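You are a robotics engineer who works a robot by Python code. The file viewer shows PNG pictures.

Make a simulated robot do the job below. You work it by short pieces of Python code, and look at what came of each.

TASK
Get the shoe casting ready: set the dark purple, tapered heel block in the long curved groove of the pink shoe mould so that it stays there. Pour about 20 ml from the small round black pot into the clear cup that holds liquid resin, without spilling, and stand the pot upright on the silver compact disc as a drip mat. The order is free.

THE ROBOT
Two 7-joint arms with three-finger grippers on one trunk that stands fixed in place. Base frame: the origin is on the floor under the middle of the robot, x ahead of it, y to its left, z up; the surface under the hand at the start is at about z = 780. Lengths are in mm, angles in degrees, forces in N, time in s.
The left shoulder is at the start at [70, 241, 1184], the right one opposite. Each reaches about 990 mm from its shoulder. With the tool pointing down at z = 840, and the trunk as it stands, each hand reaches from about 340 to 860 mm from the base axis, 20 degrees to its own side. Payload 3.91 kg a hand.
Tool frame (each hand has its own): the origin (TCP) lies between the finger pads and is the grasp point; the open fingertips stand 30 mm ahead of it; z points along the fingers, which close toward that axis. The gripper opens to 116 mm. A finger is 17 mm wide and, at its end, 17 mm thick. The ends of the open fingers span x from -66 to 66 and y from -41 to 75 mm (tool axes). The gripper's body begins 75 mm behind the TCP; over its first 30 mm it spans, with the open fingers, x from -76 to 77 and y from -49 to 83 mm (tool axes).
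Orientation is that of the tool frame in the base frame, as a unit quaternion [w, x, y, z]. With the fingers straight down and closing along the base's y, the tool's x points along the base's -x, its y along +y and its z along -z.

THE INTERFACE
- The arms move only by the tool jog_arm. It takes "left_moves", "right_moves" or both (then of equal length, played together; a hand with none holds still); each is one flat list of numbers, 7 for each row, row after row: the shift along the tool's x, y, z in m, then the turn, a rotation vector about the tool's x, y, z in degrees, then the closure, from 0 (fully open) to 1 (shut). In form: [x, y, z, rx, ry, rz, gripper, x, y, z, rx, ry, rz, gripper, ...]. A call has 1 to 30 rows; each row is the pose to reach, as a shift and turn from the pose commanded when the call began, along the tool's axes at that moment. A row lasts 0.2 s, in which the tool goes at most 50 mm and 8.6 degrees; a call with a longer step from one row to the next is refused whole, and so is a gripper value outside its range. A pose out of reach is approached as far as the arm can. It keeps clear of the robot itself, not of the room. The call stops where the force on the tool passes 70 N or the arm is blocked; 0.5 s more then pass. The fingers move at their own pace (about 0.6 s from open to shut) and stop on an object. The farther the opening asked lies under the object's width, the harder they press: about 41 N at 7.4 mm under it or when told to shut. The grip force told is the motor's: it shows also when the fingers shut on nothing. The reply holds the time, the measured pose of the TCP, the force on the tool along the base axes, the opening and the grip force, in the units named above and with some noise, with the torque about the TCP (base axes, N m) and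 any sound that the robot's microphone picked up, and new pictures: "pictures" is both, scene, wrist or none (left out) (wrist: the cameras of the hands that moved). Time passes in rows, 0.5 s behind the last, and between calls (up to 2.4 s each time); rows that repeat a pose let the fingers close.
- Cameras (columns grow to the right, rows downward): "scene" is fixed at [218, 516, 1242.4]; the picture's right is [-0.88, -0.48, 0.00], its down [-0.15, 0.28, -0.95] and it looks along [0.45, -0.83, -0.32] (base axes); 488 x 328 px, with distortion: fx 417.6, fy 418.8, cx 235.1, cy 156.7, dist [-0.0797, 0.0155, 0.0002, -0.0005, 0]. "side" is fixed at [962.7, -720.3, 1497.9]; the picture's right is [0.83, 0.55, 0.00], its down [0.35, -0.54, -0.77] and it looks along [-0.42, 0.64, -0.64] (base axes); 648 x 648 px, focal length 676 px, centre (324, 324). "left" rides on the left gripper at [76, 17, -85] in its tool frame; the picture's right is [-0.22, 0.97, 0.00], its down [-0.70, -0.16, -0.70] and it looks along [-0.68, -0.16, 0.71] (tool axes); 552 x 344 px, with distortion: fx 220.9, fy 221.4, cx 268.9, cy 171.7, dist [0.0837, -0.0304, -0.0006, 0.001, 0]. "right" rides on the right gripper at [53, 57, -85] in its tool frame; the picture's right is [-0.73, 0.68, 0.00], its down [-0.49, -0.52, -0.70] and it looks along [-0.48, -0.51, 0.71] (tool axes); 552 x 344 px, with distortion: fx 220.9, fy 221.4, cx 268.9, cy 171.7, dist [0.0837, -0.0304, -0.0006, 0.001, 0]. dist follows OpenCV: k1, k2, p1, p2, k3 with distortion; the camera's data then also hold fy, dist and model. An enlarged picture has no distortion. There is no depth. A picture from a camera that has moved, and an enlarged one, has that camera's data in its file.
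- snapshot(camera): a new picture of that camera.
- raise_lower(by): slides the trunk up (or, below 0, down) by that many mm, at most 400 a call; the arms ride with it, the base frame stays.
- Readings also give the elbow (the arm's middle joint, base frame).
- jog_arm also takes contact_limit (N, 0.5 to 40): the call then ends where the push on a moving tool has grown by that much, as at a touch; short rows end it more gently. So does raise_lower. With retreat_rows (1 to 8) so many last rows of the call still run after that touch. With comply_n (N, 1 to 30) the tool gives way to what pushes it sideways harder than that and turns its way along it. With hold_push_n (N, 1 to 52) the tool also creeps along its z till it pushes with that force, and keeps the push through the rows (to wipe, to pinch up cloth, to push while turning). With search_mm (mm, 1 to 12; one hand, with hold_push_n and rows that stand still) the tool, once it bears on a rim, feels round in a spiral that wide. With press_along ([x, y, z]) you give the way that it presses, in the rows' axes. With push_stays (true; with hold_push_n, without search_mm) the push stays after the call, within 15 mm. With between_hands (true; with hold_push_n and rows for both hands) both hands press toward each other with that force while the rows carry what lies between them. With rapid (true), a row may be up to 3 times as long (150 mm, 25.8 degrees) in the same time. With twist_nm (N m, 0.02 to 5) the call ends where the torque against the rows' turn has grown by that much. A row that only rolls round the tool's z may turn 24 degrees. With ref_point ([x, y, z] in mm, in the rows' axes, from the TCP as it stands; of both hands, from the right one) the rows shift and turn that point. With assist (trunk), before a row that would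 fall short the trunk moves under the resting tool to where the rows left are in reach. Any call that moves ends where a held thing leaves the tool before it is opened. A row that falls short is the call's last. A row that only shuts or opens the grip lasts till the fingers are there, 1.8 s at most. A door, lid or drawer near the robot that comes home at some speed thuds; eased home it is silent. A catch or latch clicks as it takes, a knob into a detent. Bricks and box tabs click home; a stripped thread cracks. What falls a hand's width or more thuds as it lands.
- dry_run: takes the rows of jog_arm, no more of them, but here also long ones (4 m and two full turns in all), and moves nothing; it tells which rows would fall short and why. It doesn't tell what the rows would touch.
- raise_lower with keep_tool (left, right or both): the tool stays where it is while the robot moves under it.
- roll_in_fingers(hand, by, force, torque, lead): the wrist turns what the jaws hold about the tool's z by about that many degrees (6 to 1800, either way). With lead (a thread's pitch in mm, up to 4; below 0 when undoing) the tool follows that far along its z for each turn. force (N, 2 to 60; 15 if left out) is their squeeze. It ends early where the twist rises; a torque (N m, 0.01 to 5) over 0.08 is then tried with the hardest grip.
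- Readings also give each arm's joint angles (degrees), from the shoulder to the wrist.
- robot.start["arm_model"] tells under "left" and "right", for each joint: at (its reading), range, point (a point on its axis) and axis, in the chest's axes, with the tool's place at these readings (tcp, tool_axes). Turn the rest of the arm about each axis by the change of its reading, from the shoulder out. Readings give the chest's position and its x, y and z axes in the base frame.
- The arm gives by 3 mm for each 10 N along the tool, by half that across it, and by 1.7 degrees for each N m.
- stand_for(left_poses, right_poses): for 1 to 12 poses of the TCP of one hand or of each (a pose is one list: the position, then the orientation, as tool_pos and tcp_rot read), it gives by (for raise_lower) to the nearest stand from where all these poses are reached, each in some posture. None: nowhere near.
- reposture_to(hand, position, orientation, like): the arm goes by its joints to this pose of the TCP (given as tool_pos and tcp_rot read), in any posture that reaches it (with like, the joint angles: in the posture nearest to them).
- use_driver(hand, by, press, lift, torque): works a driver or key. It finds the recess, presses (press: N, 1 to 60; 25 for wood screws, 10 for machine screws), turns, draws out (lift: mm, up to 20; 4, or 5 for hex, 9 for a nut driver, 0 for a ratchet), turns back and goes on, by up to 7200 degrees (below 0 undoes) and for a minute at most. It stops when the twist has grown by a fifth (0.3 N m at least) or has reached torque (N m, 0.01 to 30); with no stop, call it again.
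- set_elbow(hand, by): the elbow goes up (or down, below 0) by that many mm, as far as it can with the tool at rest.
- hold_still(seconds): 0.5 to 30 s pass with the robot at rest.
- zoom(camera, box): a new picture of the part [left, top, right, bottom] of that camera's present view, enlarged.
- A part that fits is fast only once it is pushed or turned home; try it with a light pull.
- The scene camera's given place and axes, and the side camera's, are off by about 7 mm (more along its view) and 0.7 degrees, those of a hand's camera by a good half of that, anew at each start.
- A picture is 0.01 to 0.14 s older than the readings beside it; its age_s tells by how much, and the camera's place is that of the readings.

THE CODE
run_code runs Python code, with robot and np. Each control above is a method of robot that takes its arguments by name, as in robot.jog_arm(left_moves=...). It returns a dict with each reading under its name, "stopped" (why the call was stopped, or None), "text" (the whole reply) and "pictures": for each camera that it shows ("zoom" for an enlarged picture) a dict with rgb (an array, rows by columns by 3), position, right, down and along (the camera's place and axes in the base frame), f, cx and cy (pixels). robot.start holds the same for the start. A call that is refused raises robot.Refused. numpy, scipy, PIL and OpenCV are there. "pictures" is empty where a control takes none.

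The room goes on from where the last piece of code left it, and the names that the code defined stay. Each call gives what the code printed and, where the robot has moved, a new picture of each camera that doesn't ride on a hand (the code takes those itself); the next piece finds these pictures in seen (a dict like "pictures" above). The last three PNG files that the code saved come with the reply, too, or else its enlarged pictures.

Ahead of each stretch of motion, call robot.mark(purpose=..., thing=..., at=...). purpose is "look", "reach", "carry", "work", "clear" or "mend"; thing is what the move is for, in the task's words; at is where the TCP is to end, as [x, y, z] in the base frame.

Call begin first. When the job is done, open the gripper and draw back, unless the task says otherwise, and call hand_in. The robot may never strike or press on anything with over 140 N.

Request:
begin()

```text
The code runs in /workdir/runs/start0.
t: 0.0
left_tool_pos: [707.1, 68.6, 1098.1]
left_tcp_rot: [0.0, 0.0, 1.0, 0.001]
left_contact_force: [0.5, -0.6, 0.5]
left_ft_torque: [0.02, 0.01, -0.01]
left_width: 116.1
left_grasp_force: 0.1
left_joint angles: [135.9, -4.3, 20.1, 66.9, 12.3, -83.1, 45.4]
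left_elbow: [350.3, 200.6, 1425.7]
right_tool_pos: [602.8, -377.1, 1106.6]
right_tcp_rot: [-0.001, 0.001, 1.0, 0.001]
right_contact_force: [-0.3, -0.6, 0.6]
right_ft_torque: [0.01, -0.01, -0.01]
right_width: 115.8
right_grasp_force: 0.0
right_joint angles: [155.3, 8.4, -11.1, 94.2, 16.1, -70.2, 7.4]
right_elbow: [250.8, -300.4, 1504.8]
trunk travel left (down, up): [-721.0, 119.0]
chest position: [6.6, -1.2, 1183.4]
chest axes: [[1.0, 0.0004, -0.0044], [-0.0004, 1.0, 0.001], [0.0044, -0.001, 1.0]]
at 0 s; pictures: scene, side
```

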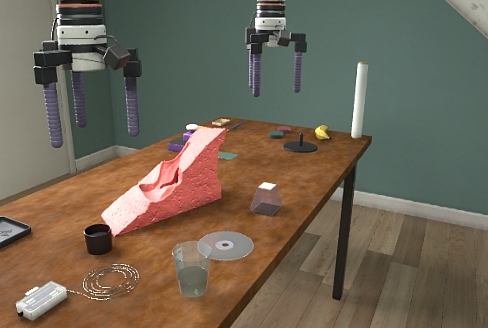

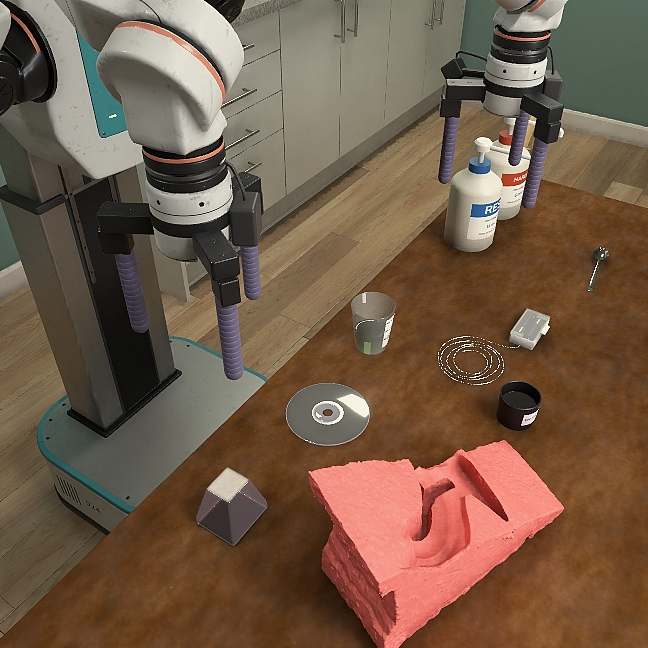

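```python
import json
from PIL import Image
print({k:(v if k not in('pictures','text') else None) for k,v in robot.start.items()})
for k,v in robot.start['pictures'].items():
    print(k,{a:b for a,b in v.items() if a!='rgb'})
z1=robot.zoom(camera='side',box=[295,410,575,648])
z2=robot.zoom(camera='scene',box=[85,110,245,250])
z3=robot.zoom(camera='side',box=[180,450,290,560])
for z in (z1,z2,z3):
    p=z['pictures']['zoom'];print({a:b for a,b in p.items() if a!='rgb'},p['rgb'].shape)
```

```text
{'stopped': None, 'text': None, 't': 0.0, 'left_tool_pos': [707.1, 68.6, 1098.1], 'left_tcp_rot': [0.0, 0.0, 1.0, 0.001], 'left_contact_force': [0.5, -0.6, 0.5], 'left_ft_torque': [0.02, 0.01, -0.01], 'left_width': 116.1, 'left_grasp_force': 0.1, 'left_joint angles': [135.9, -4.3, 20.1, 66.9, 12.3, -83.1, 45.4], 'left_elbow': [350.3, 200.6, 1425.7], 'right_tool_pos': [602.8, -377.1, 1106.6], 'right_tcp_rot': [-0.001, 0.001, 1.0, 0.001], 'right_contact_force': [-0.3, -0.6, 0.6], 'right_ft_torque': [0.01, -0.01, -0.01], 'right_width': 115.8, 'right_grasp_force': 0.0, 'right_joint angles': [155.3, 8.4, -11.1, 94.2, 16.1, -70.2, 7.4], 'right_elbow': [250.8, -300.4, 1504.8], 'trunk travel left (down, up)': [-721.0, 119.0], 'chest position': [6.6, -1.2, 1183.4], 'chest axes': [[1.0, 0.0004, -0.0044], [-0.0004, 1.0, 0.001], [0.0044, -0.001, 1.0]], 'pictures': None, 'arm_model': {'left': {'at': [135.9, -4.34, 20.06, 66.92, 12.3, -83.06, 45.4], 'range': [[-66.0, 170.0], [-23.0, 147.0], [-147.0, 147.0], [2.0, 144.0], [-164.0, 164.0], [-164.0, 164.0], [-172.0, 172.0]], 'point': [[64.7, 166.2, 0.5], [64.7, 242.1, 0.4], [141.4, 233.8, 80.3], [341.8, 203.2, 244.9], [463.6, 162.4, 233.3], [696.2, 71.0, 144.9], [696.6, 71.0, 89.9]], 'axis': [[0.0, -1.0, 0.001], [-0.7212, 0.0007, 0.6927], [-0.6907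, 0.0749, -0.7193], [0.2966, 0.9365, -0.1873], [-0.8775, 0.3446, 0.3336], [-0.6203, -0.6079, 0.4958], [-0.0079, 0.0008, 1.0]], 'slides': [False, False, False, False, False, False, False], 'tcp': [698.0, 70.8, -80.1], 'tool_axes': [[-1.0, -0.0003, -0.0079], [-0.0003, 1.0, -0.0008], [0.0079, -0.0008, -1.0]]}, 'right': {'at': [155.25, 8.43, -11.06, 94.2, 16.08, -70.21, 7.42], 'range': [[-66.0, 170.0], [-23.0, 147.0], [-147.0, 147.0], [2.0, 144.0], [-164.0, 164.0], [-164.0, 164.0], [-172.0, 172.0]], 'point': [[64.7, -164.0, 0.8], [64.7, -239.9, 0.9], [110.3, -256.1, 100.9], [245.2, -300.0, 320.1], [366.5, -327.5, 286.2], [591.6, -375.0, 154.4], [592.0, -375.1, 99.4]], 'axis': [[0.0, -1.0, 0.001], [0.91, -0.0004, -0.4146], [0.4101, -0.1458, 0.9003], [0.2343, 0.9708, 0.0505], [0.849, -0.179, -0.4971], [0.1161, -0.8591, -0.4984], [0.0079, -0.001, -1.0]], 'slides': [False, False, False, False, False, False, False], 'tcp': [593.4, -375.2, -70.6], 'tool_axes': [[-1.0, -0.0004, -0.0079], [-0.0004, 1.0, -0.001], [0.0079, -0.001, -1.0]]}}}
scene {'position': array([ 218. ,  516. , 1242.4]), 'right': array([-0.8794, -0.4761,  0.    ]), 'down': array([-0.1505,  0.2779, -0.9487]), 'along': array([ 0.4517, -0.8343, -0.3161]), 'f': 417.6, 'cx': 235.1, 'cy': 156.7, 'fy': 418.8, 'dist': array([-0.0797,  0.0155,  0.0002, -0.0005,  0.    ]), 'model': 'radial', 'age_s': 0.106}
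right {'position': array([ 550.7, -319.7, 1193.6]), 'right': array([ 0.7318,  0.6815, -0.0011]), 'down': array([ 0.4891, -0.5241,  0.6972]), 'along': array([ 0.4747, -0.5108, -0.7168]), 'f': 220.9, 'cx': 268.9, 'cy': 171.7, 'fy': 221.4, 'dist': array([ 0.0837, -0.0304, -0.0006,  0.001 ,  0.    ]), 'model': 'radial', 'age_s': 0.031}
left {'position': array([ 633.5,   85.7, 1182.6]), 'right': array([0.2219, 0.9751, 0.0011]), 'down': array([ 0.6979, -0.1597,  0.6981]), 'along': array([ 0.6809, -0.1543, -0.7159]), 'f': 220.9, 'cx': 268.9, 'cy': 171.7, 'fy': 221.4, 'dist': array([ 0.0837, -0.0304, -0.0006,  0.001 ,  0.    ]), 'model': 'radial', 'age_s': 0.035}
side {'position': array([ 962.7, -720.3, 1497.9]), 'right': array([0.8343, 0.5512, 0.    ]), 'down': array([ 0.354 , -0.5358, -0.7666]), 'along': array([-0.4226,  0.6396, -0.6422]), 'f': 676.1, 'cx': 324.0, 'cy': 324.0, 'age_s': 0.068}
{'position': array([ 962.7, -720.3, 1497.9]), 'right': array([0.8343, 0.5512, 0.    ]), 'down': array([ 0.354 , -0.5358, -0.7666]), 'along': array([-0.4226,  0.6396, -0.6422]), 'f': 1564.7, 'cx': 67.1, 'cy': -101.8, 'age_s': 0.068} (648, 648, 3)
{'position': array([ 218. ,  516. , 1242.4]), 'right': array([-0.8794, -0.4761,  0.    ]), 'down': array([-0.1505,  0.2779, -0.9487]), 'along': array([ 0.4517, -0.8343, -0.3161]), 'f': 966.8, 'cx': 408.5, 'cy': 109.0, 'age_s': 0.106} (327, 488, 3)
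{'position': array([ 962.7, -720.3, 1497.9]), 'right': array([0.8343, 0.5512, 0.    ]), 'down': array([ 0.354 , -0.5358, -0.7666]), 'along': array([-0.4226,  0.6396, -0.6422]), 'f': 3982.9, 'cx': 848.3, 'cy': -742.3, 'age_s': 0.068} (648, 648, 3)
at 0 s; pictures: 002_zoom.png, 003_zoom.png, 004_zoom.png
```

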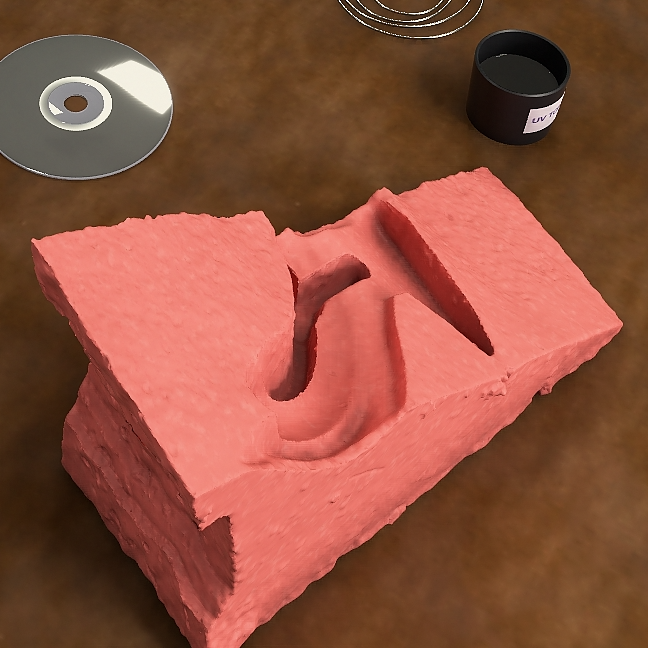

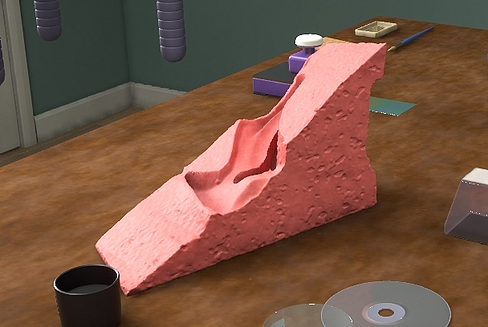

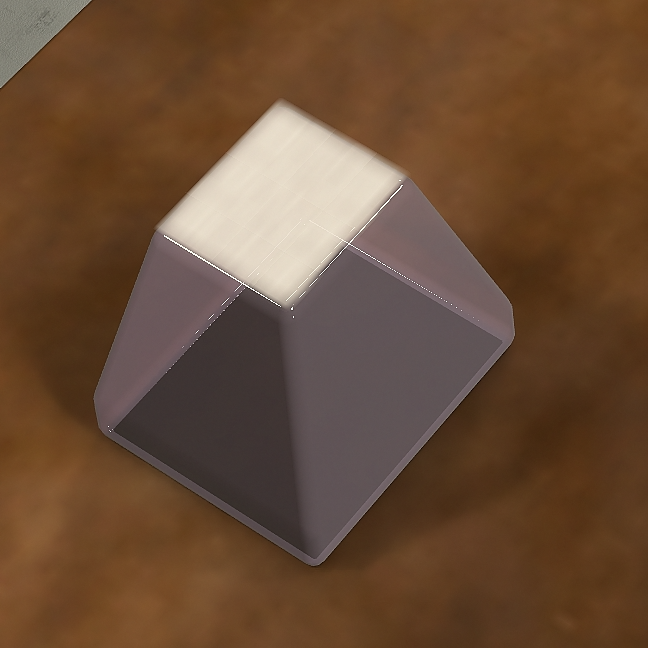

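```python
Z={'mould_side':z1['pictures']['zoom'],'mould_scene':z2['pictures']['zoom'],'block_side':z3['pictures']['zoom']}
S=robot.start['pictures']
for k in('left','right'):
    Image.fromarray(S[k]['rgb']).resize((1104,688),Image.LANCZOS).save(k+'0.png')
```

```text
at 0 s; pictures: left0.png, right0.png
```

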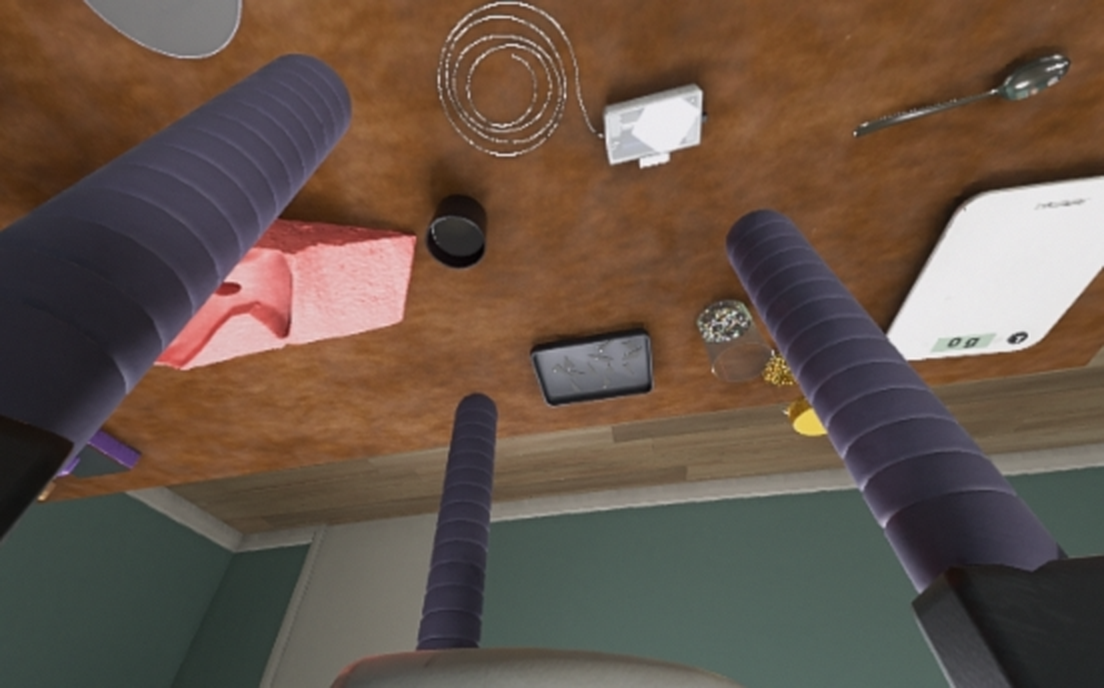

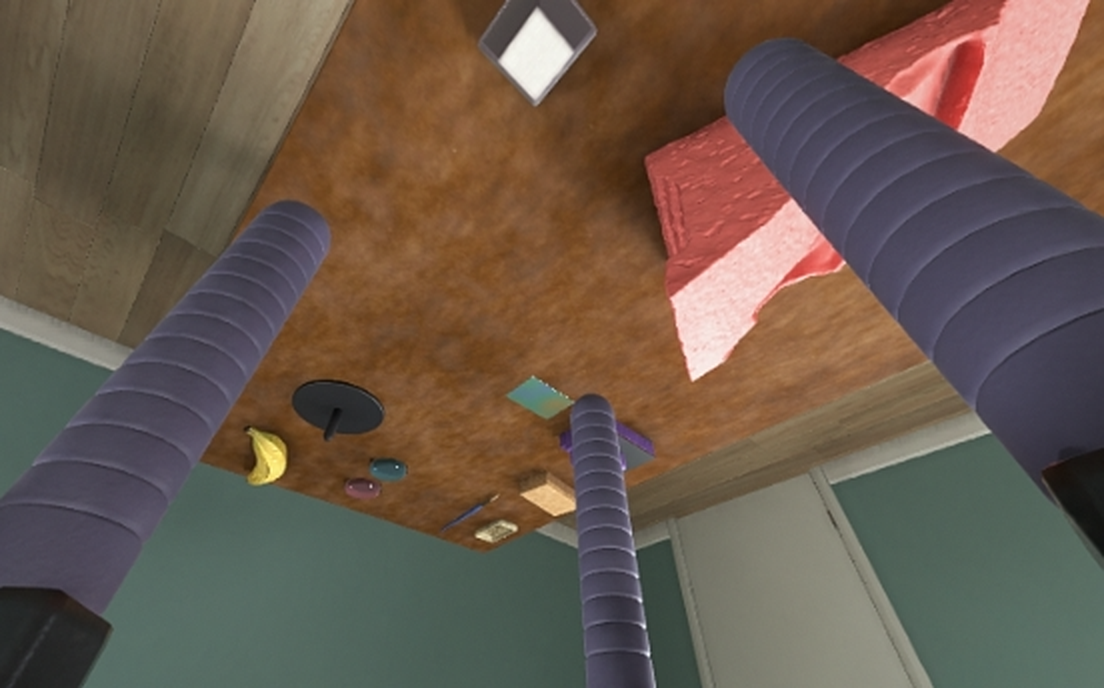

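```python
def zoom(name,cam,box):
    Z[name]=robot.zoom(camera=cam,box=box)['pictures']['zoom'];return Z[name]
zoom('cup_side','side',[325,275,425,375]);zoom('pot_side','side',[470,355,570,455]);zoom('cup_scene','scene',[150,220,270,305])
```

```text
at 0 s; pictures: 005_zoom.png, 006_zoom.png, 007_zoom.png
```

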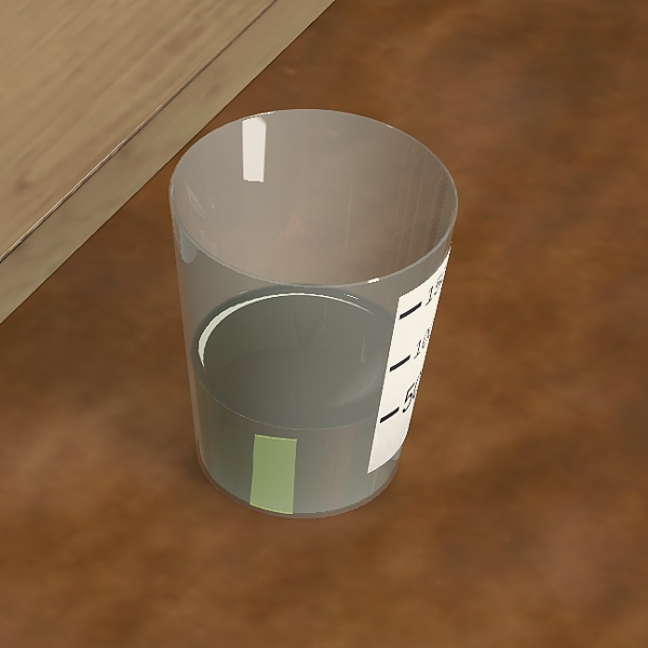

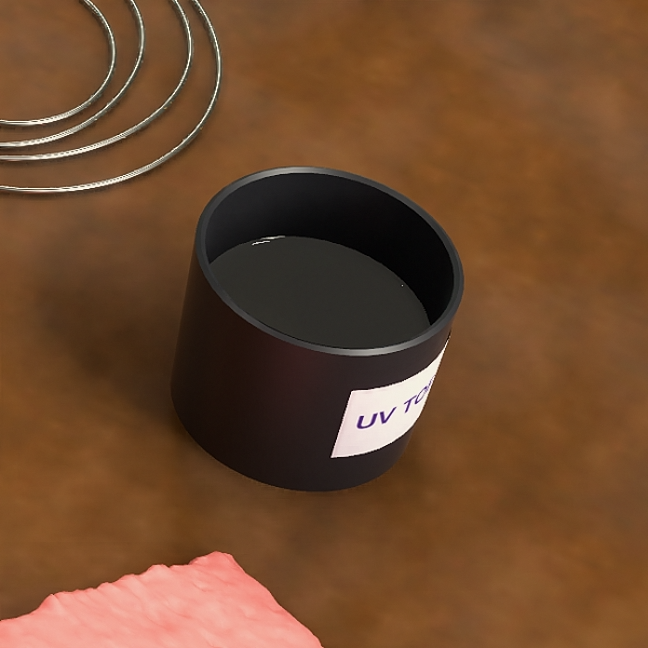

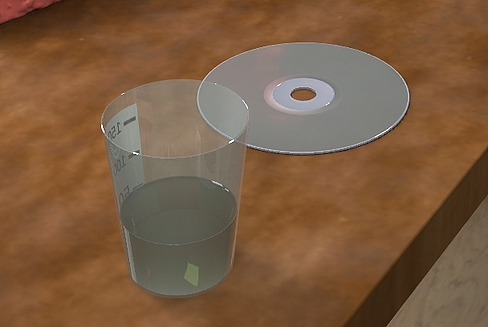

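```python
import cv2
from scipy.spatial.transform import Rotation as R
from scipy.optimize import least_squares
def ray(c,u,v):
    if 'dist' in c and c['dist'] is not None:
        K=np.array([[c['f'],0,c['cx']],[0,c.get('fy',c['f']),c['cy']],[0,0,1]])
        x,y=cv2.undistortPoints(np.array([[[u,v]]],float),K,np.array(c['dist']))[0,0]
    else:
        x=(u-c['cx'])/c['f'];y=(v-c['cy'])/c.get('fy',c['f'])
    d=np.array(c['along'])+x*np.array(c['right'])+y*np.array(c['down'])
    return np.array(c['position'],float),d/np.linalg.norm(d)
def onz(c,u,v,z):
    o,d=ray(c,u,v);return o+d*(z-o[2])/d[2]
def proj(c,P):
    P=np.atleast_2d(P)-np.array(c['position'])
    x=P@c['right']/(P@c['along']);y=P@c['down']/(P@c['along'])
    if 'dist' in c and c['dist'] is not None:
        k1,k2,p1,p2,k3=c['dist'];r2=x*x+y*y;s=1+k1*r2+k2*r2*r2+k3*r2**3
        x,y=x*s+2*p1*x*y+p2*(r2+2*x*x),y*s+p1*(r2+2*y*y)+2*p2*x*y
    return np.c_[c['f']*x+c['cx'],c.get('fy',c['f'])*y+c['cy']]
def tri(*obs):
    A=np.zeros((3,3));b=np.zeros(3);rs=[ray(*o) for o in obs]
    for o,d in rs:
        M=np.eye(3)-np.outer(d,d);A+=M;b+=M@o
    p=np.linalg.solve(A,b)
    return p.round(1),[round(float(np.linalg.norm(np.cross(p-o,d))),1) for o,d in rs]
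np.set_printoptions(suppress=True,precision=2,linewidth=160)
print('cd',tri((Z['mould_side'],75.5,103.5),(Z['cup_scene'],303,94)))
zoom('pot_left','left',[190,85,270,145]);zoom('mould_left','left',[65,95,225,195]);zoom('mould_scene2','scene',[125,135,205,205])
```

```text
cd (array([ 607.7, -167.3,  782.4]), [3.5, 3.5])
at 0 s; pictures: 008_zoom.png, 009_zoom.png, 010_zoom.png
```

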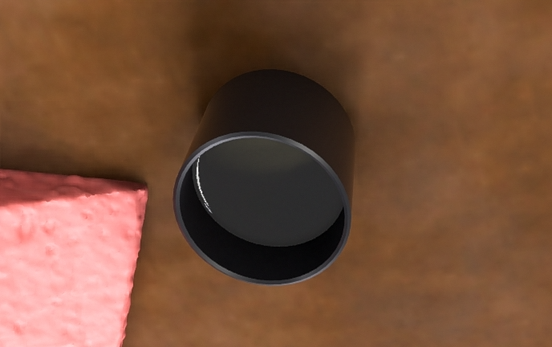

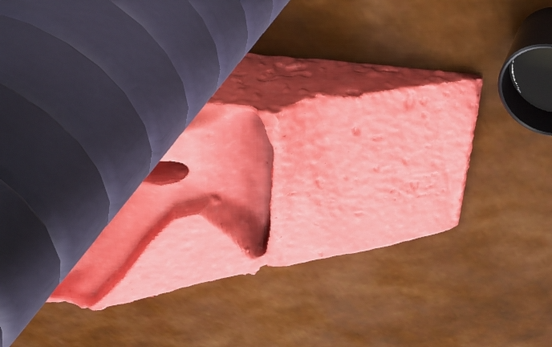

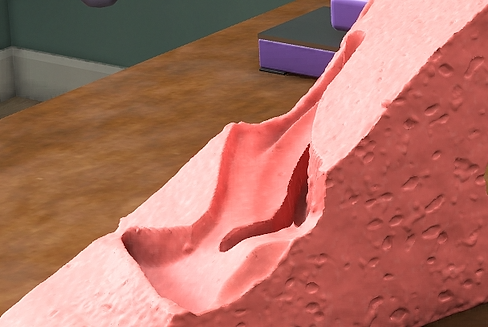

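```python
zoom('mould_side2','side',[385,440,520,575]);zoom('block_scene','scene',[228,170,308,224]);zoom('block_right','right',[220,0,320,62])
```

```text
at 0 s; pictures: 011_zoom.png, 012_zoom.png, 013_zoom.png
```

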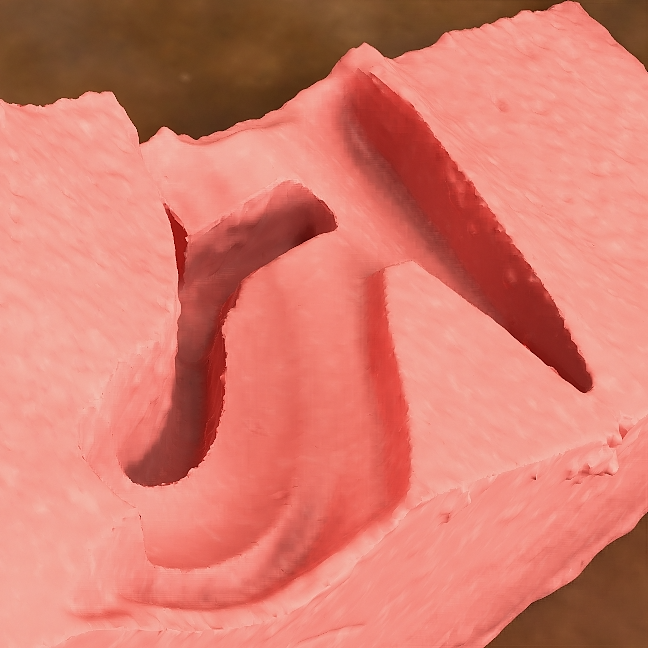

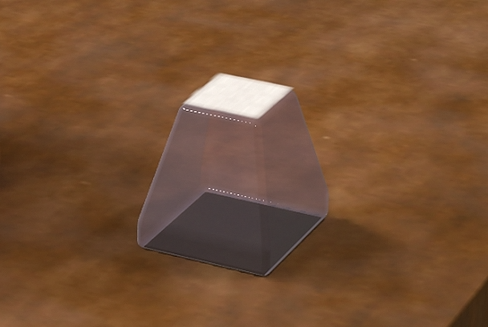

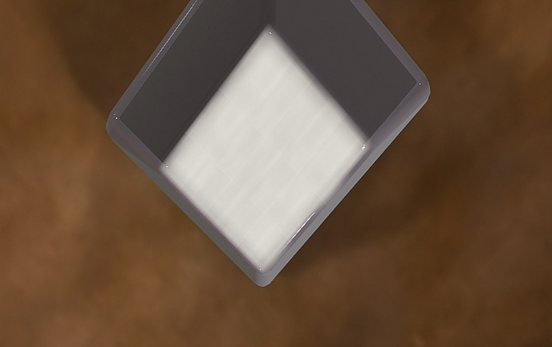

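```python
bs,bc,br=Z['block_side'],Z['block_scene'],Z['block_right']
# top corners: (-x,+y),(+x,+y),(+x,-y),(-x,-y)
OB={
'bt_mp':[(bs,281,98),(bc,257,119),(br,269,25)],
'bt_pp':[(bs,409,176),(bc,184,103),(br,369,147)],
'bt_pm':[(bs,288,309),(bc,220,73),(br,262,275)],
'bt_mm':[(bs,157,230),(bc,293,88),(br,161,166)],
'bb_pp':[(bs,514,341),(bc,138,248)],
'bb_mm':[(bs,100,431),(bc,328,217)],
'cd':[(Z['mould_side'],75.5,103.5),(Z['cup_scene'],303,94)],
'm_toe_near':[(Z['mould_side'],486,168),(Z['mould_scene'],127,294),(Z['mould_left'],482,79)],
'm_toe_far':[(Z['mould_side'],622,324),(Z['mould_scene'],95,246),(Z['mould_left'],458,226)],
'm_top_near':[(Z['mould_side'],32,241),(Z['mould_scene'],386,44),(S['right'],336,147)],
'm_top_far':[(Z['mould_side'],196,499),(S['right'],346.5,190)],
'm_slit_far':[(Z['mould_side2'],590,391),(Z['mould_scene2'],123,234),(Z['mould_left'],262,256)],
'm_hole_end':[(Z['mould_side2'],337,228),(Z['mould_scene2'],221,247),(Z['mould_left'],189,172)],
'm_corner':[(Z['mould_side2'],410,495),(Z['mould_scene2'],228,124),(Z['mould_left'],92,306)],
}
for k,o in OB.items(): print(k,*tri(*o))
for u in [(514,341),(317,567),(100,431)]: print(onz(bs,*u,782))
for u in [(138,248),(268,277),(328,217)]: print(onz(bc,*u,782))
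```

```text
bt_mp [ 585.8 -354.9  844.3] [2.7, 5.3, 2.6]
bt_pp [ 619.5 -355.9  844.1] [2.5, 4.7, 2.3]
bt_pm [ 620.  -394.   844.2] [2.8, 5.4, 2.7]
bt_mm [ 586.  -393.3  844. ] [2.8, 5.7, 3.0]
bb_pp [ 633.2 -341.8  782.1] [4.3, 4.3]
bb_mm [ 575.4 -407.2  782.6] [4.2, 4.2]
cd [ 607.7 -167.3  782.4] [3.5, 3.5]
m_toe_near [838.1 -80.8 785.7] [2.5, 7.4, 5.7]
m_toe_far [ 940.1 -141.9  785.5] [3.0, 8.7, 6.6]
m_top_near [ 730.3 -388.1  972.3] [3.9, 4.8, 1.1]
m_top_far [ 835.4 -438.1  948.4] [1.1, 1.1]
m_slit_far [ 895.  -237.5  840. ] [2.9, 8.3, 5.8]
m_hole_end [ 826.2 -233.3  846.8] [1.9, 6.8, 5.1]
m_corner [ 877.3 -313.3  882.9] [3.5, 10.0, 6.9]
[ 629.16 -343.62  782.  ]
[ 628.43 -408.12  782.  ]
[ 570.89 -408.38  782.  ]
[ 636.41 -338.73  782.  ]
[ 578.25 -339.85  782.  ]
[ 578.59 -404.22  782.  ]
at 0 s; pictures: none, as the robot has not moved
```

```python
def Rq(q): return R.from_quat([q[1],q[2],q[3],q[0]])
def qR(r):
    q=r.as_quat();return [float(q[3]),float(q[0]),float(q[1]),float(q[2])]
st=robot.start
FT=np.array([[0,66.5,21.5],[57.6,-33.25,21.5],[-57.6,-33.25,21.5]])
for h in('left','right'):
    P=np.array(st[h+'_tool_pos'])+Rq(st[h+'_tcp_rot']).apply(FT)
    for c in('scene','side',h): print(h,c,proj(S[c],P).round(1).tolist())
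zoom('fr_side','side',[110,240,280,410]);zoom('fl_side','side',[430,110,550,230]);zoom('fl_scene','scene',[25,70,160,160])
```

```text
left scene [[61.6, 141.1], [138.5, 130.2], [86.4, 122.1]]
left side [[512.6, 159.0], [442.4, 177.0], [526.9, 201.3]]
left left [[392.7, 113.1], [158.5, 38.4], [243.2, 204.5]]
right scene [[260.2, 93.3], [300.8, 89.0], [256.3, 85.4]]
right side [[250.0, 293.6], [136.5, 326.6], [230.8, 373.8]]
right right [[373.4, 42.9], [146.4, 113.8], [292.1, 203.7]]
at 0 s; pictures: 014_zoom.png, 015_zoom.png, 016_zoom.png
```

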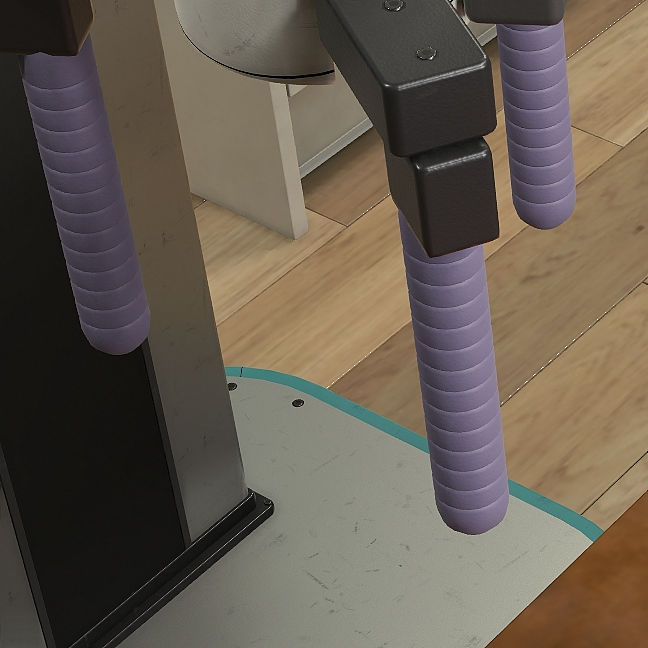

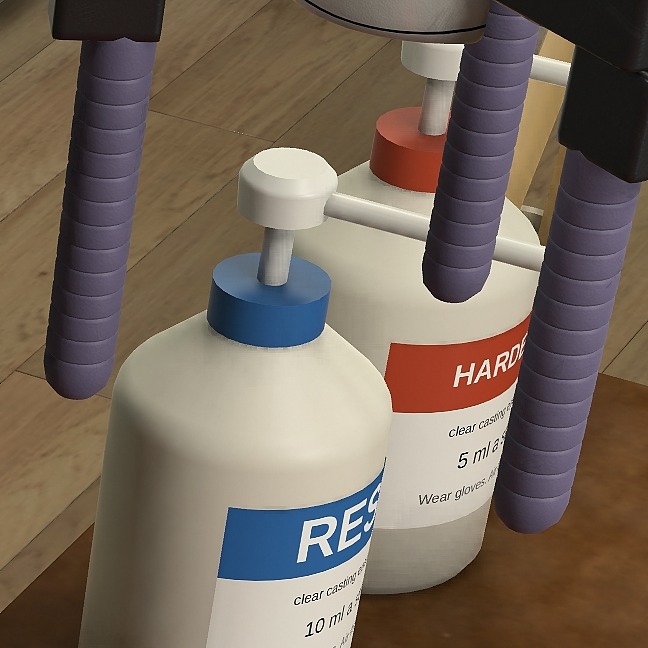

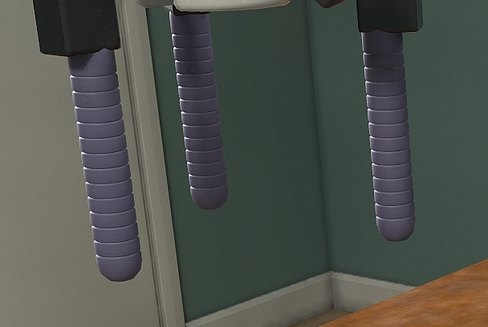

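```python
zoom('fr_scene','scene',[235,50,325,110]);zoom('pot_scene','scene',[58,212,138,266]);zoom('box_scene','scene',[0,255,110,328])
```

```text
at 0 s; pictures: 017_zoom.png, 018_zoom.png, 019_zoom.png
```

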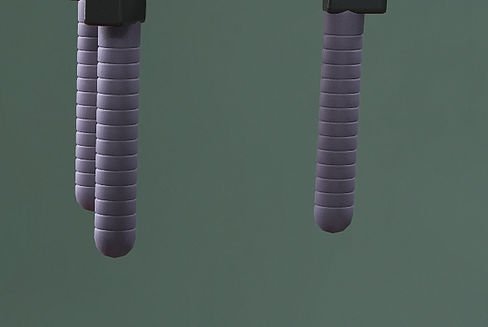

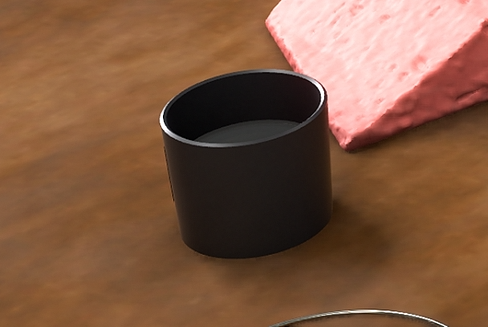

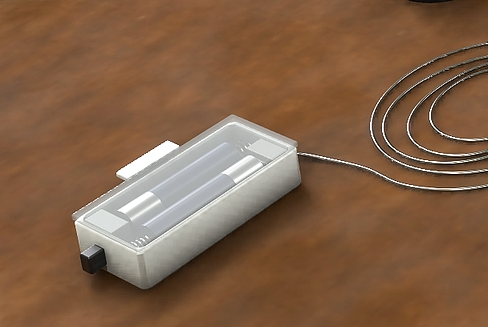

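```python
zoom('box_side','side',[480,280,588,388]);zoom('box_left','left',[280,32,372,90]);zoom('cd_side','side',[274,360,382,468])
```

```text
at 0 s; pictures: 020_zoom.png, 021_zoom.png, 022_zoom.png
```

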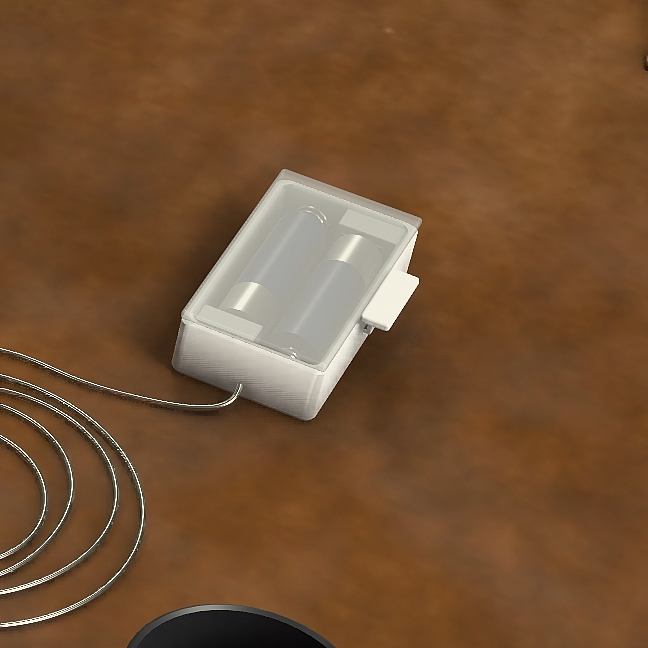

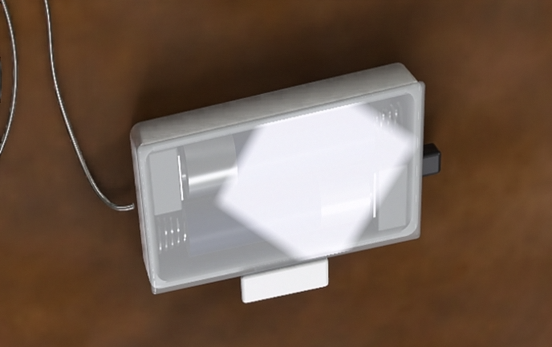

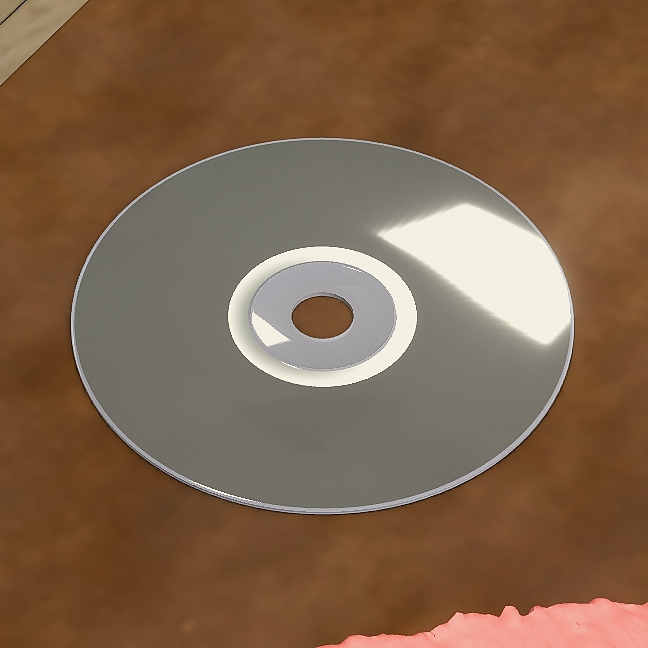

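```python
for k,c in Z.items():
    for n in('side','scene','left','right'):
        if k.split('_')[-1].startswith(n): c['cam']=n
for n in S: S[n]['cam']=n
def zoom(name,cam,box):
    Z[name]=robot.zoom(camera=cam,box=[int(round(b)) for b in box])['pictures']['zoom'];Z[name]['cam']=cam;return Z[name]
OB['cd']=[(Z['cd_side'],322.5,315),(Z['cup_scene'],303,93.5)]
OB['box_a']=[(Z['box_side'],283,169),(Z['box_left'],424,82),(Z['box_scene'],139,247)]
OB['box_b']=[(Z['box_side'],422,218),(Z['box_left'],421,237),(Z['box_scene'],72,214)]
OB['box_tab1']=[(Z['box_side'],419,279),(Z['box_left'],328,286),(Z['box_scene'],116,173)]
OB['box_tab2']=[(Z['box_side'],387,328),(Z['box_left'],243,303),(Z['box_scene'],167,140)]
OB['box_wire']=[(Z['box_side'],240,386),(Z['box_left'],135,207)]
OB['m_toe_near']=[(Z['pot_scene'],346,149),(Z['pot_left'],147,187)]
FP={h:np.array(st[h+'_tool_pos'])+Rq(st[h+'_tcp_rot']).apply(FT) for h in('left','right')}
CT=[(Z['fr_side'],(544,199),FP['right'][0]),(Z['fr_side'],(115,321),FP['right'][1]),(Z['fr_side'],(471.5,498),FP['right'][2]),
(Z['fl_side'],(456.5,269),FP['left'][0]),(Z['fl_side'],(78,366),FP['left'][1]),(Z['fl_side'],(532.5,497),FP['left'][2]),
(Z['fl_scene'],(119,260),FP['left'][0]),(Z['fl_scene'],(395,222),FP['left'][1]),(Z['fl_scene'],(209,192),FP['left'][2]),
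(Z['fr_scene'],(115,237),FP['right'][0]),(Z['fr_scene'],(333.5,213.5),FP['right'][1]),
(S['left'],(764/2,243/2),FP['left'][0]),(S['left'],(302/2,102/2),FP['left'][1]),(S['left'],(477/2,414/2),FP['left'][2]),
(S['right'],(776/2,88/2),FP['right'][0]),(S['right'],(293/2,234/2),FP['right'][1]),(S['right'],(593/2,414/2),FP['right'][2])]
names=['scene','side','left','right']
def corr(c,x):
    M=np.array([c['right'],c['down'],c['along']]).T
    M2=M@R.from_rotvec(np.radians(x[3:])).as_matrix()
    d=dict(c);d['position']=np.array(c['position'])+M@x[:3];d['right'],d['down'],d['along']=M2.T;return d
def perp(c,u,v,P):
    o,d=ray(c,u,v);e=(P-o)-((P-o)@d)*d
    return np.array([e@c['right'],e@np.cross(d,c['right'])])
keys=list(OB);P0=np.array([tri(*OB[k])[0] for k in keys])
def res(x,show=False):
    X=dict(zip(names,x[:24].reshape(4,6)));P=x[24:].reshape(-1,3);r=[]
    for n in names:
        s=1 if n in('scene','side') else .55
        r+=list(X[n]/(np.array([4,4,7,.45,.45,.45])*s))
    for k,p in zip(keys,P):
        sg=2.0 if k.startswith('m_') else (.5 if k.startswith(('box','cd')) else .9)
        for c,u,v in OB[k]:
            e=perp(corr(c,X[c['cam']]),u,v,p);r+=list(e/sg)
            if show: print(k,c['cam'],e,p)
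    for c,uv,p in CT:
        e=perp(corr(c,X[c['cam']]),*uv,p);r+=list(e/.8)
        if show: print('ct',c['cam'],e)
    return np.array(r)
sol=least_squares(res,np.r_[np.zeros(24),P0.ravel()],loss='soft_l1');res(sol.x,True)
CX=dict(zip(names,sol.x[:24].reshape(4,6)));print(CX)
def C(c): return corr(c,CX[c['cam']])
```

```text
bt_mp side [ 0.04 -0.09] [ 582.54 -359.09  843.16]
bt_mp scene [0.05 0.08] [ 582.54 -359.09  843.16]
bt_mp right [-0.01  0.12] [ 582.54 -359.09  843.16]
bt_pp side [-0.48 -0.09] [ 616.08 -360.1   843.08]
bt_pp scene [-0.49  0.08] [ 616.08 -360.1   843.08]
bt_pp right [-0.01  0.01] [ 616.08 -360.1   843.08]
bt_pm side [-0.22  0.07] [ 616.51 -398.03  842.86]
bt_pm scene [-0.11 -0.05] [ 616.51 -398.03  842.86]
bt_pm right [ 0.12 -0.1 ] [ 616.51 -398.03  842.86]
bt_mm side [ 0.08 -0.3 ] [ 582.64 -397.43  842.52]
bt_mm scene [0.17 0.28] [ 582.64 -397.43  842.52]
bt_mm right [0.02 0.43] [ 582.64 -397.43  842.52]
bb_pp side [0.05 0.01] [ 628.7  -346.33  780.53]
bb_pp scene [ 0.05 -0.01] [ 628.7  -346.33  780.53]
bb_mm side [-0.08 -0.02] [ 570.4  -411.74  780.5 ]
bb_mm scene [-0.08  0.02] [ 570.4  -411.74  780.5 ]
cd side [0.12 0.01] [ 603.83 -171.33  782.22]
cd scene [ 0.12 -0.01] [ 603.83 -171.33  782.22]
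m_toe_near scene [ 0.08 -0.  ] [834.45 -80.23 783.1 ]
m_toe_near left [0.07 0.04] [834.45 -80.23 783.1 ]
m_toe_far side [0.26 0.02] [ 937.52 -142.62  783.63]
m_toe_far scene [ 0.07 -0.15] [ 937.52 -142.62  783.63]
m_toe_far left [-0.03 -0.28] [ 937.52 -142.62  783.63]
m_top_near side [ 0.01 -0.37] [ 726.07 -391.61  971.  ]
m_top_near scene [-0.12  0.46] [ 726.07 -391.61  971.  ]
m_top_near right [-0.23  0.44] [ 726.07 -391.61  971.  ]
m_top_far side [-0.09  0.04] [ 834.78 -440.39  944.89]
m_top_far right [0.1  0.01] [ 834.78 -440.39  944.89]
m_slit_far side [ 0.19 -0.11] [ 892.72 -239.13  837.5 ]
m_slit_far scene [0.19 0.31] [ 892.72 -239.13  837.5 ]
m_slit_far left [-0.16  0.24] [ 892.72 -239.13  837.5 ]
m_hole_end side [-0.6  -0.29] [ 823.75 -235.14  844.32]
m_hole_end scene [-0.49  1.1 ] [ 823.75 -235.14  844.32]
m_hole_end left [-0.65  1.24] [ 823.75 -235.14  844.32]
m_corner side [ 0.57 -0.24] [ 875.32 -315.96  880.12]
m_corner scene [2.12 0.36] [ 875.32 -315.96  880.12]
m_corner left [0.94 0.87] [ 875.32 -315.96  880.12]
box_a side [-0.18  0.02] [759.65 190.85 802.31]
box_a left [0.1  0.17] [759.65 190.85 802.31]
box_a scene [0.01 0.03] [759.65 190.85 802.31]
box_b side [-0.18  0.05] [798.91 190.92 802.61]
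box_b left [-0.03  0.02] [798.91 190.92 802.61]
box_b scene [-0.21 -0.03] [798.91 190.92 802.61]
box_tab1 side [-0.01  0.16] [807.12 166.04 802.04]
box_tab1 left [ 0.11 -0.17] [807.12 166.04 802.04]
box_tab1 scene [-0.06 -0.2 ] [807.12 166.04 802.04]
box_tab2 side [ 0.2  -0.05] [807.01 142.36 801.99]
box_tab2 left [0.11 0.04] [807.01 142.36 801.99]
box_tab2 scene [0.39 0.06] [807.01 142.36 801.99]
box_wire side [ 0.18 -0.04] [779.45 116.33 787.13]
box_wire left [-0.11 -0.13] [779.45 116.33 787.13]
ct side [0.15 0.04]
ct side [-0.02  0.18]
ct side [0.  0.7]
ct side [-0.04 -0.02]
ct side [ 0.05 -0.45]
ct side [-0.15 -0.12]
ct scene [-0.34  0.05]
ct scene [ 0.34 -0.07]
ct scene [-0.22 -0.15]
ct scene [-0.29 -0.07]
ct scene [ 0.08 -0.2 ]
ct left [-0.56 -0.39]
ct left [ 0.73 -0.43]
ct left [-0.25  0.48]
ct right [-0.74 -0.65]
ct right [ 0.24 -0.4 ]
ct right [-0.03  0.29]
{'scene': array([ 0.15, -3.37,  1.7 , -0.19,  0.55, -0.03]), 'side': array([-0.94,  2.05, -4.56,  0.07, -0.11, -0.24]), 'left': array([ 3.44, -3.02, -3.34, -0.02,  0.32, -0.01]), 'right': array([-2.89, -2.82,  4.68, -0.2 ,  0.01, -0.01])}
at 0 s; pictures: none, as the robot has not moved
```

```python
def circ(x,n=360):
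    t=np.linspace(0,2*np.pi,n);return np.c_[x[0]+x[3]*np.cos(t),x[1]+x[3]*np.sin(t),np.full(n,x[2])]
def fitc(obs,x0,fix={}):
    def f(x):
        x=x.copy()
        for i,v in fix.items(): x[i]=v
        r=[]
        for c,pts in obs:
            q=proj(C(c),circ(x,3000))
            for p in pts: r.append(np.min(np.linalg.norm(q-p,axis=1)))
        return r
    s=least_squares(f,np.array(x0,float),diff_step=1e-5);x=s.x
    for i,v in fix.items(): x[i]=v
    return x,np.round(s.fun,1)
def overlay(c,curves,name,sc=1):
    im=cv2.resize(np.ascontiguousarray(c['rgb']),None,fx=sc,fy=sc,interpolation=cv2.INTER_CUBIC)
    cols=[(0,255,0),(0,160,255),(255,255,0),(255,0,255),(0,255,255),(255,255,255)]
    for i,P in enumerate(curves):
        q=((proj(C(c),P)+.5)*sc-.5)
        cv2.polylines(im,[np.round(q*16).astype(np.int32)],False,cols[i%6],1,cv2.LINE_AA,4)
    Image.fromarray(im).save(name)
rim,e=fitc([(Z['pot_side'],[(195,240),(300,167),(464,281),(350,355),(250,325),(400,193)]),(Z['pot_left'],[(173,200),(255,131),(351,215),(270,285)]),(Z['pot_scene'],[(160,120),(327,95),(265,69),(220,147)])],[830,-35,825,29]);print('pot rim',rim,e)
rin,e=fitc([(Z['pot_side'],[(205,243),(300,174),(454,280),(350,347)]),(Z['pot_left'],[(179,200),(255,137),(345,215),(270,280)]),(Z['pot_scene'],[(165,119),(322,96),(265,72),(220,143)])],rim);print('pot rim in',rin,e)
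b,e=fitc([(Z['pot_side'],[(172,400),(320,491),(230,465),(390,468)]),(Z['pot_left'],[(275,69),(330,93)]),(Z['pot_scene'],[(235,258),(300,243),(190,247)])],[rim[0],rim[1],780,29]);print('pot bottom',b,e)
lq,e=fitc([(Z['pot_side'],[(290,236),(350,246),(400,277),(225,251)]),(Z['pot_left'],[(278,246),(230,231),(325,229)]),(Z['pot_scene'],[(265,120),(215,129)])],[rim[0],rim[1],805,26],{0:rin[0],1:rin[1],3:rin[3]});print('pot liquid',lq,e)
crim,e=fitc([(Z['cup_side'],[(169,192),(305,109),(458,203),(320,286)]),(Z['cup_scene'],[(101,122),(180,80),(249,114),(170,158)])],[590,-10,860,33]);print('cup rim',crim,e)
cb,e=fitc([(Z['cup_side'],[(300,518),(230,499),(370,497)]),(Z['cup_scene'],[(180,298),(140,286),(220,284)])],[crim[0],crim[1],780,25],{0:crim[0],1:crim[1]});print('cup bottom',cb,e)
cl,e=fitc([(Z['cup_side'],[(300,285),(191,352),(310,429),(240,412)]),(Z['cup_scene'],[(120,213),(180,177),(238,207),(178,245)])],[crim[0],crim[1],805,28]);print('cup liquid',cl,e)
overlay(Z['pot_side'],[circ(rim),circ(rin),circ(b),circ(lq)],'a.png')
overlay(Z['cup_side'],[circ(crim),circ(cb),circ(cl)],'b.png')
overlay(Z['cup_scene'],[circ(crim),circ(cb),circ(cl)],'c.png',2)
```

```text
pot rim [829.12 -29.92 826.11  27.94] [0.8 0.6 1.1 0.7 0.9 0.8 0.2 1.2 0.7 1.5 0.5 0.1 0.7 0.5]
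pot rim in [829.1  -29.9  826.22  25.88] [0.9 1.3 1.  1.  0.9 1.6 0.2 1.4 0.8 0.9 0.1 1.2]
pot bottom [829.22 -29.74 782.31  26.34] [0.4 1.1 1.2 0.  1.5 0.3 0.2 0.2 1.1]
pot liquid [829.1  -29.9  806.65  25.88] [0.1 2.3 0.9 1.3 2.3 2.6 4.5 0.7 1.6]
cup rim [579.53  -9.3  860.82  33.76] [1.  0.6 0.4 0.5 0.  0.5 0.8 0.5]
cup bottom [579.53  -9.3  779.38  23.2 ] [0.4 2.4 0.4 1.6 1.9 1. ]
cup liquid [579.42  -9.37 811.53  27.02] [0.9 0.6 0.4 1.4 0.7 0.1 0.7 0.1]
at 0 s; pictures: a.png, b.png, c.png
```

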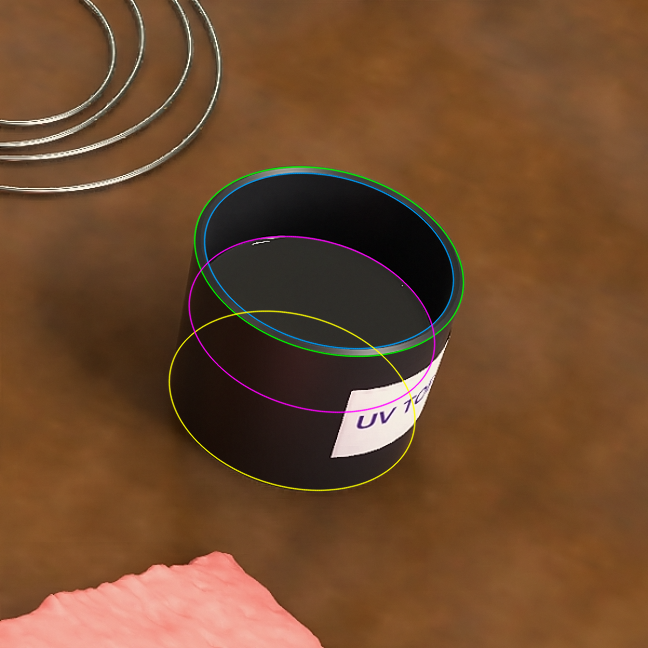

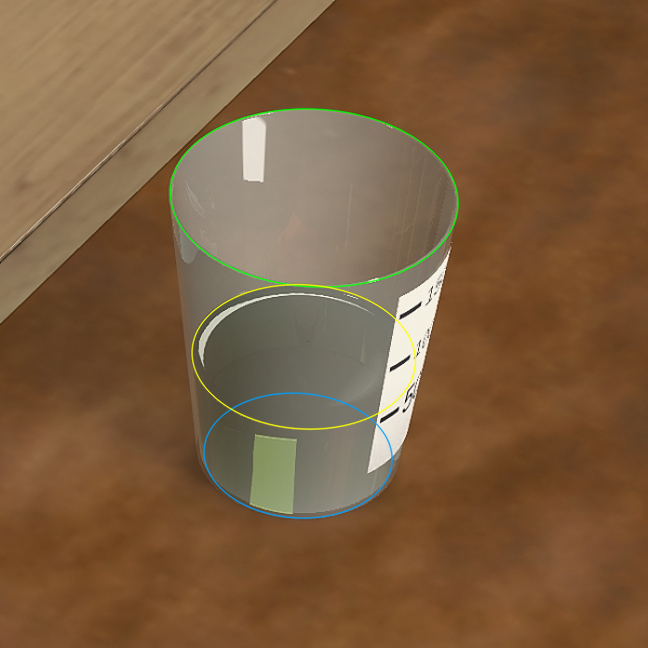

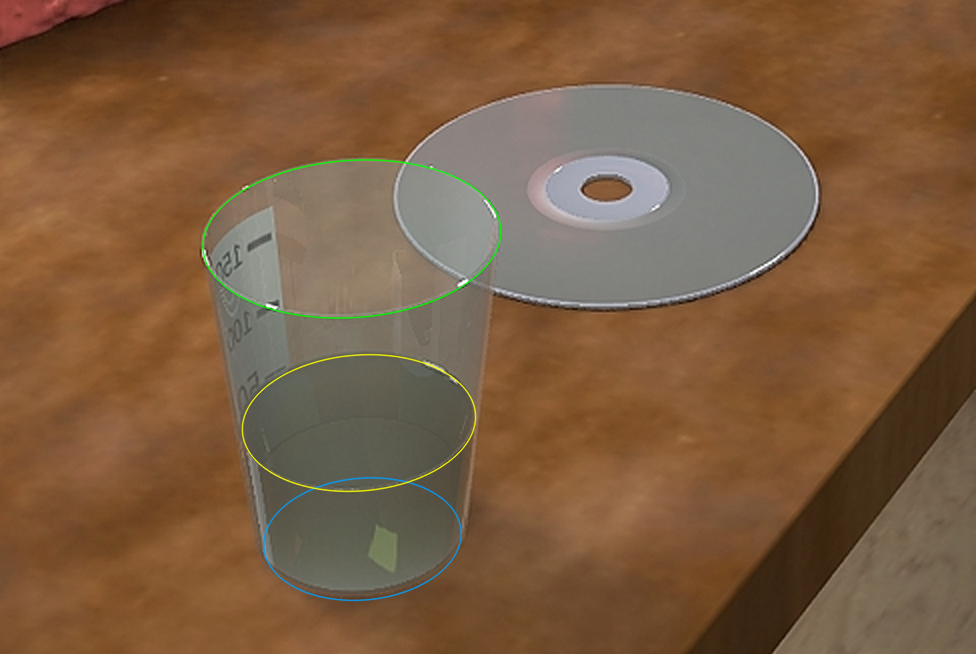

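```python
zoom('g_left','left',[70,112,160,190]);zoom('g_right','right',[385,0,530,145]);zoom('g_scene','scene',[125,140,215,205])
def enh(c,name,sc=2):
    im=cv2.resize(np.ascontiguousarray(c['rgb']),None,fx=sc,fy=sc,interpolation=cv2.INTER_CUBIC)
    g=cv2.createCLAHE(3,(4,4)).apply(im[...,1]);Image.fromarray(g).save(name)
enh(Z['g_left'],'a.png');enh(Z['mould_side2'],'b.png');enh(Z['g_scene'],'c.png',3)
```

```text
at 0 s; pictures: a.png, b.png, c.png
```

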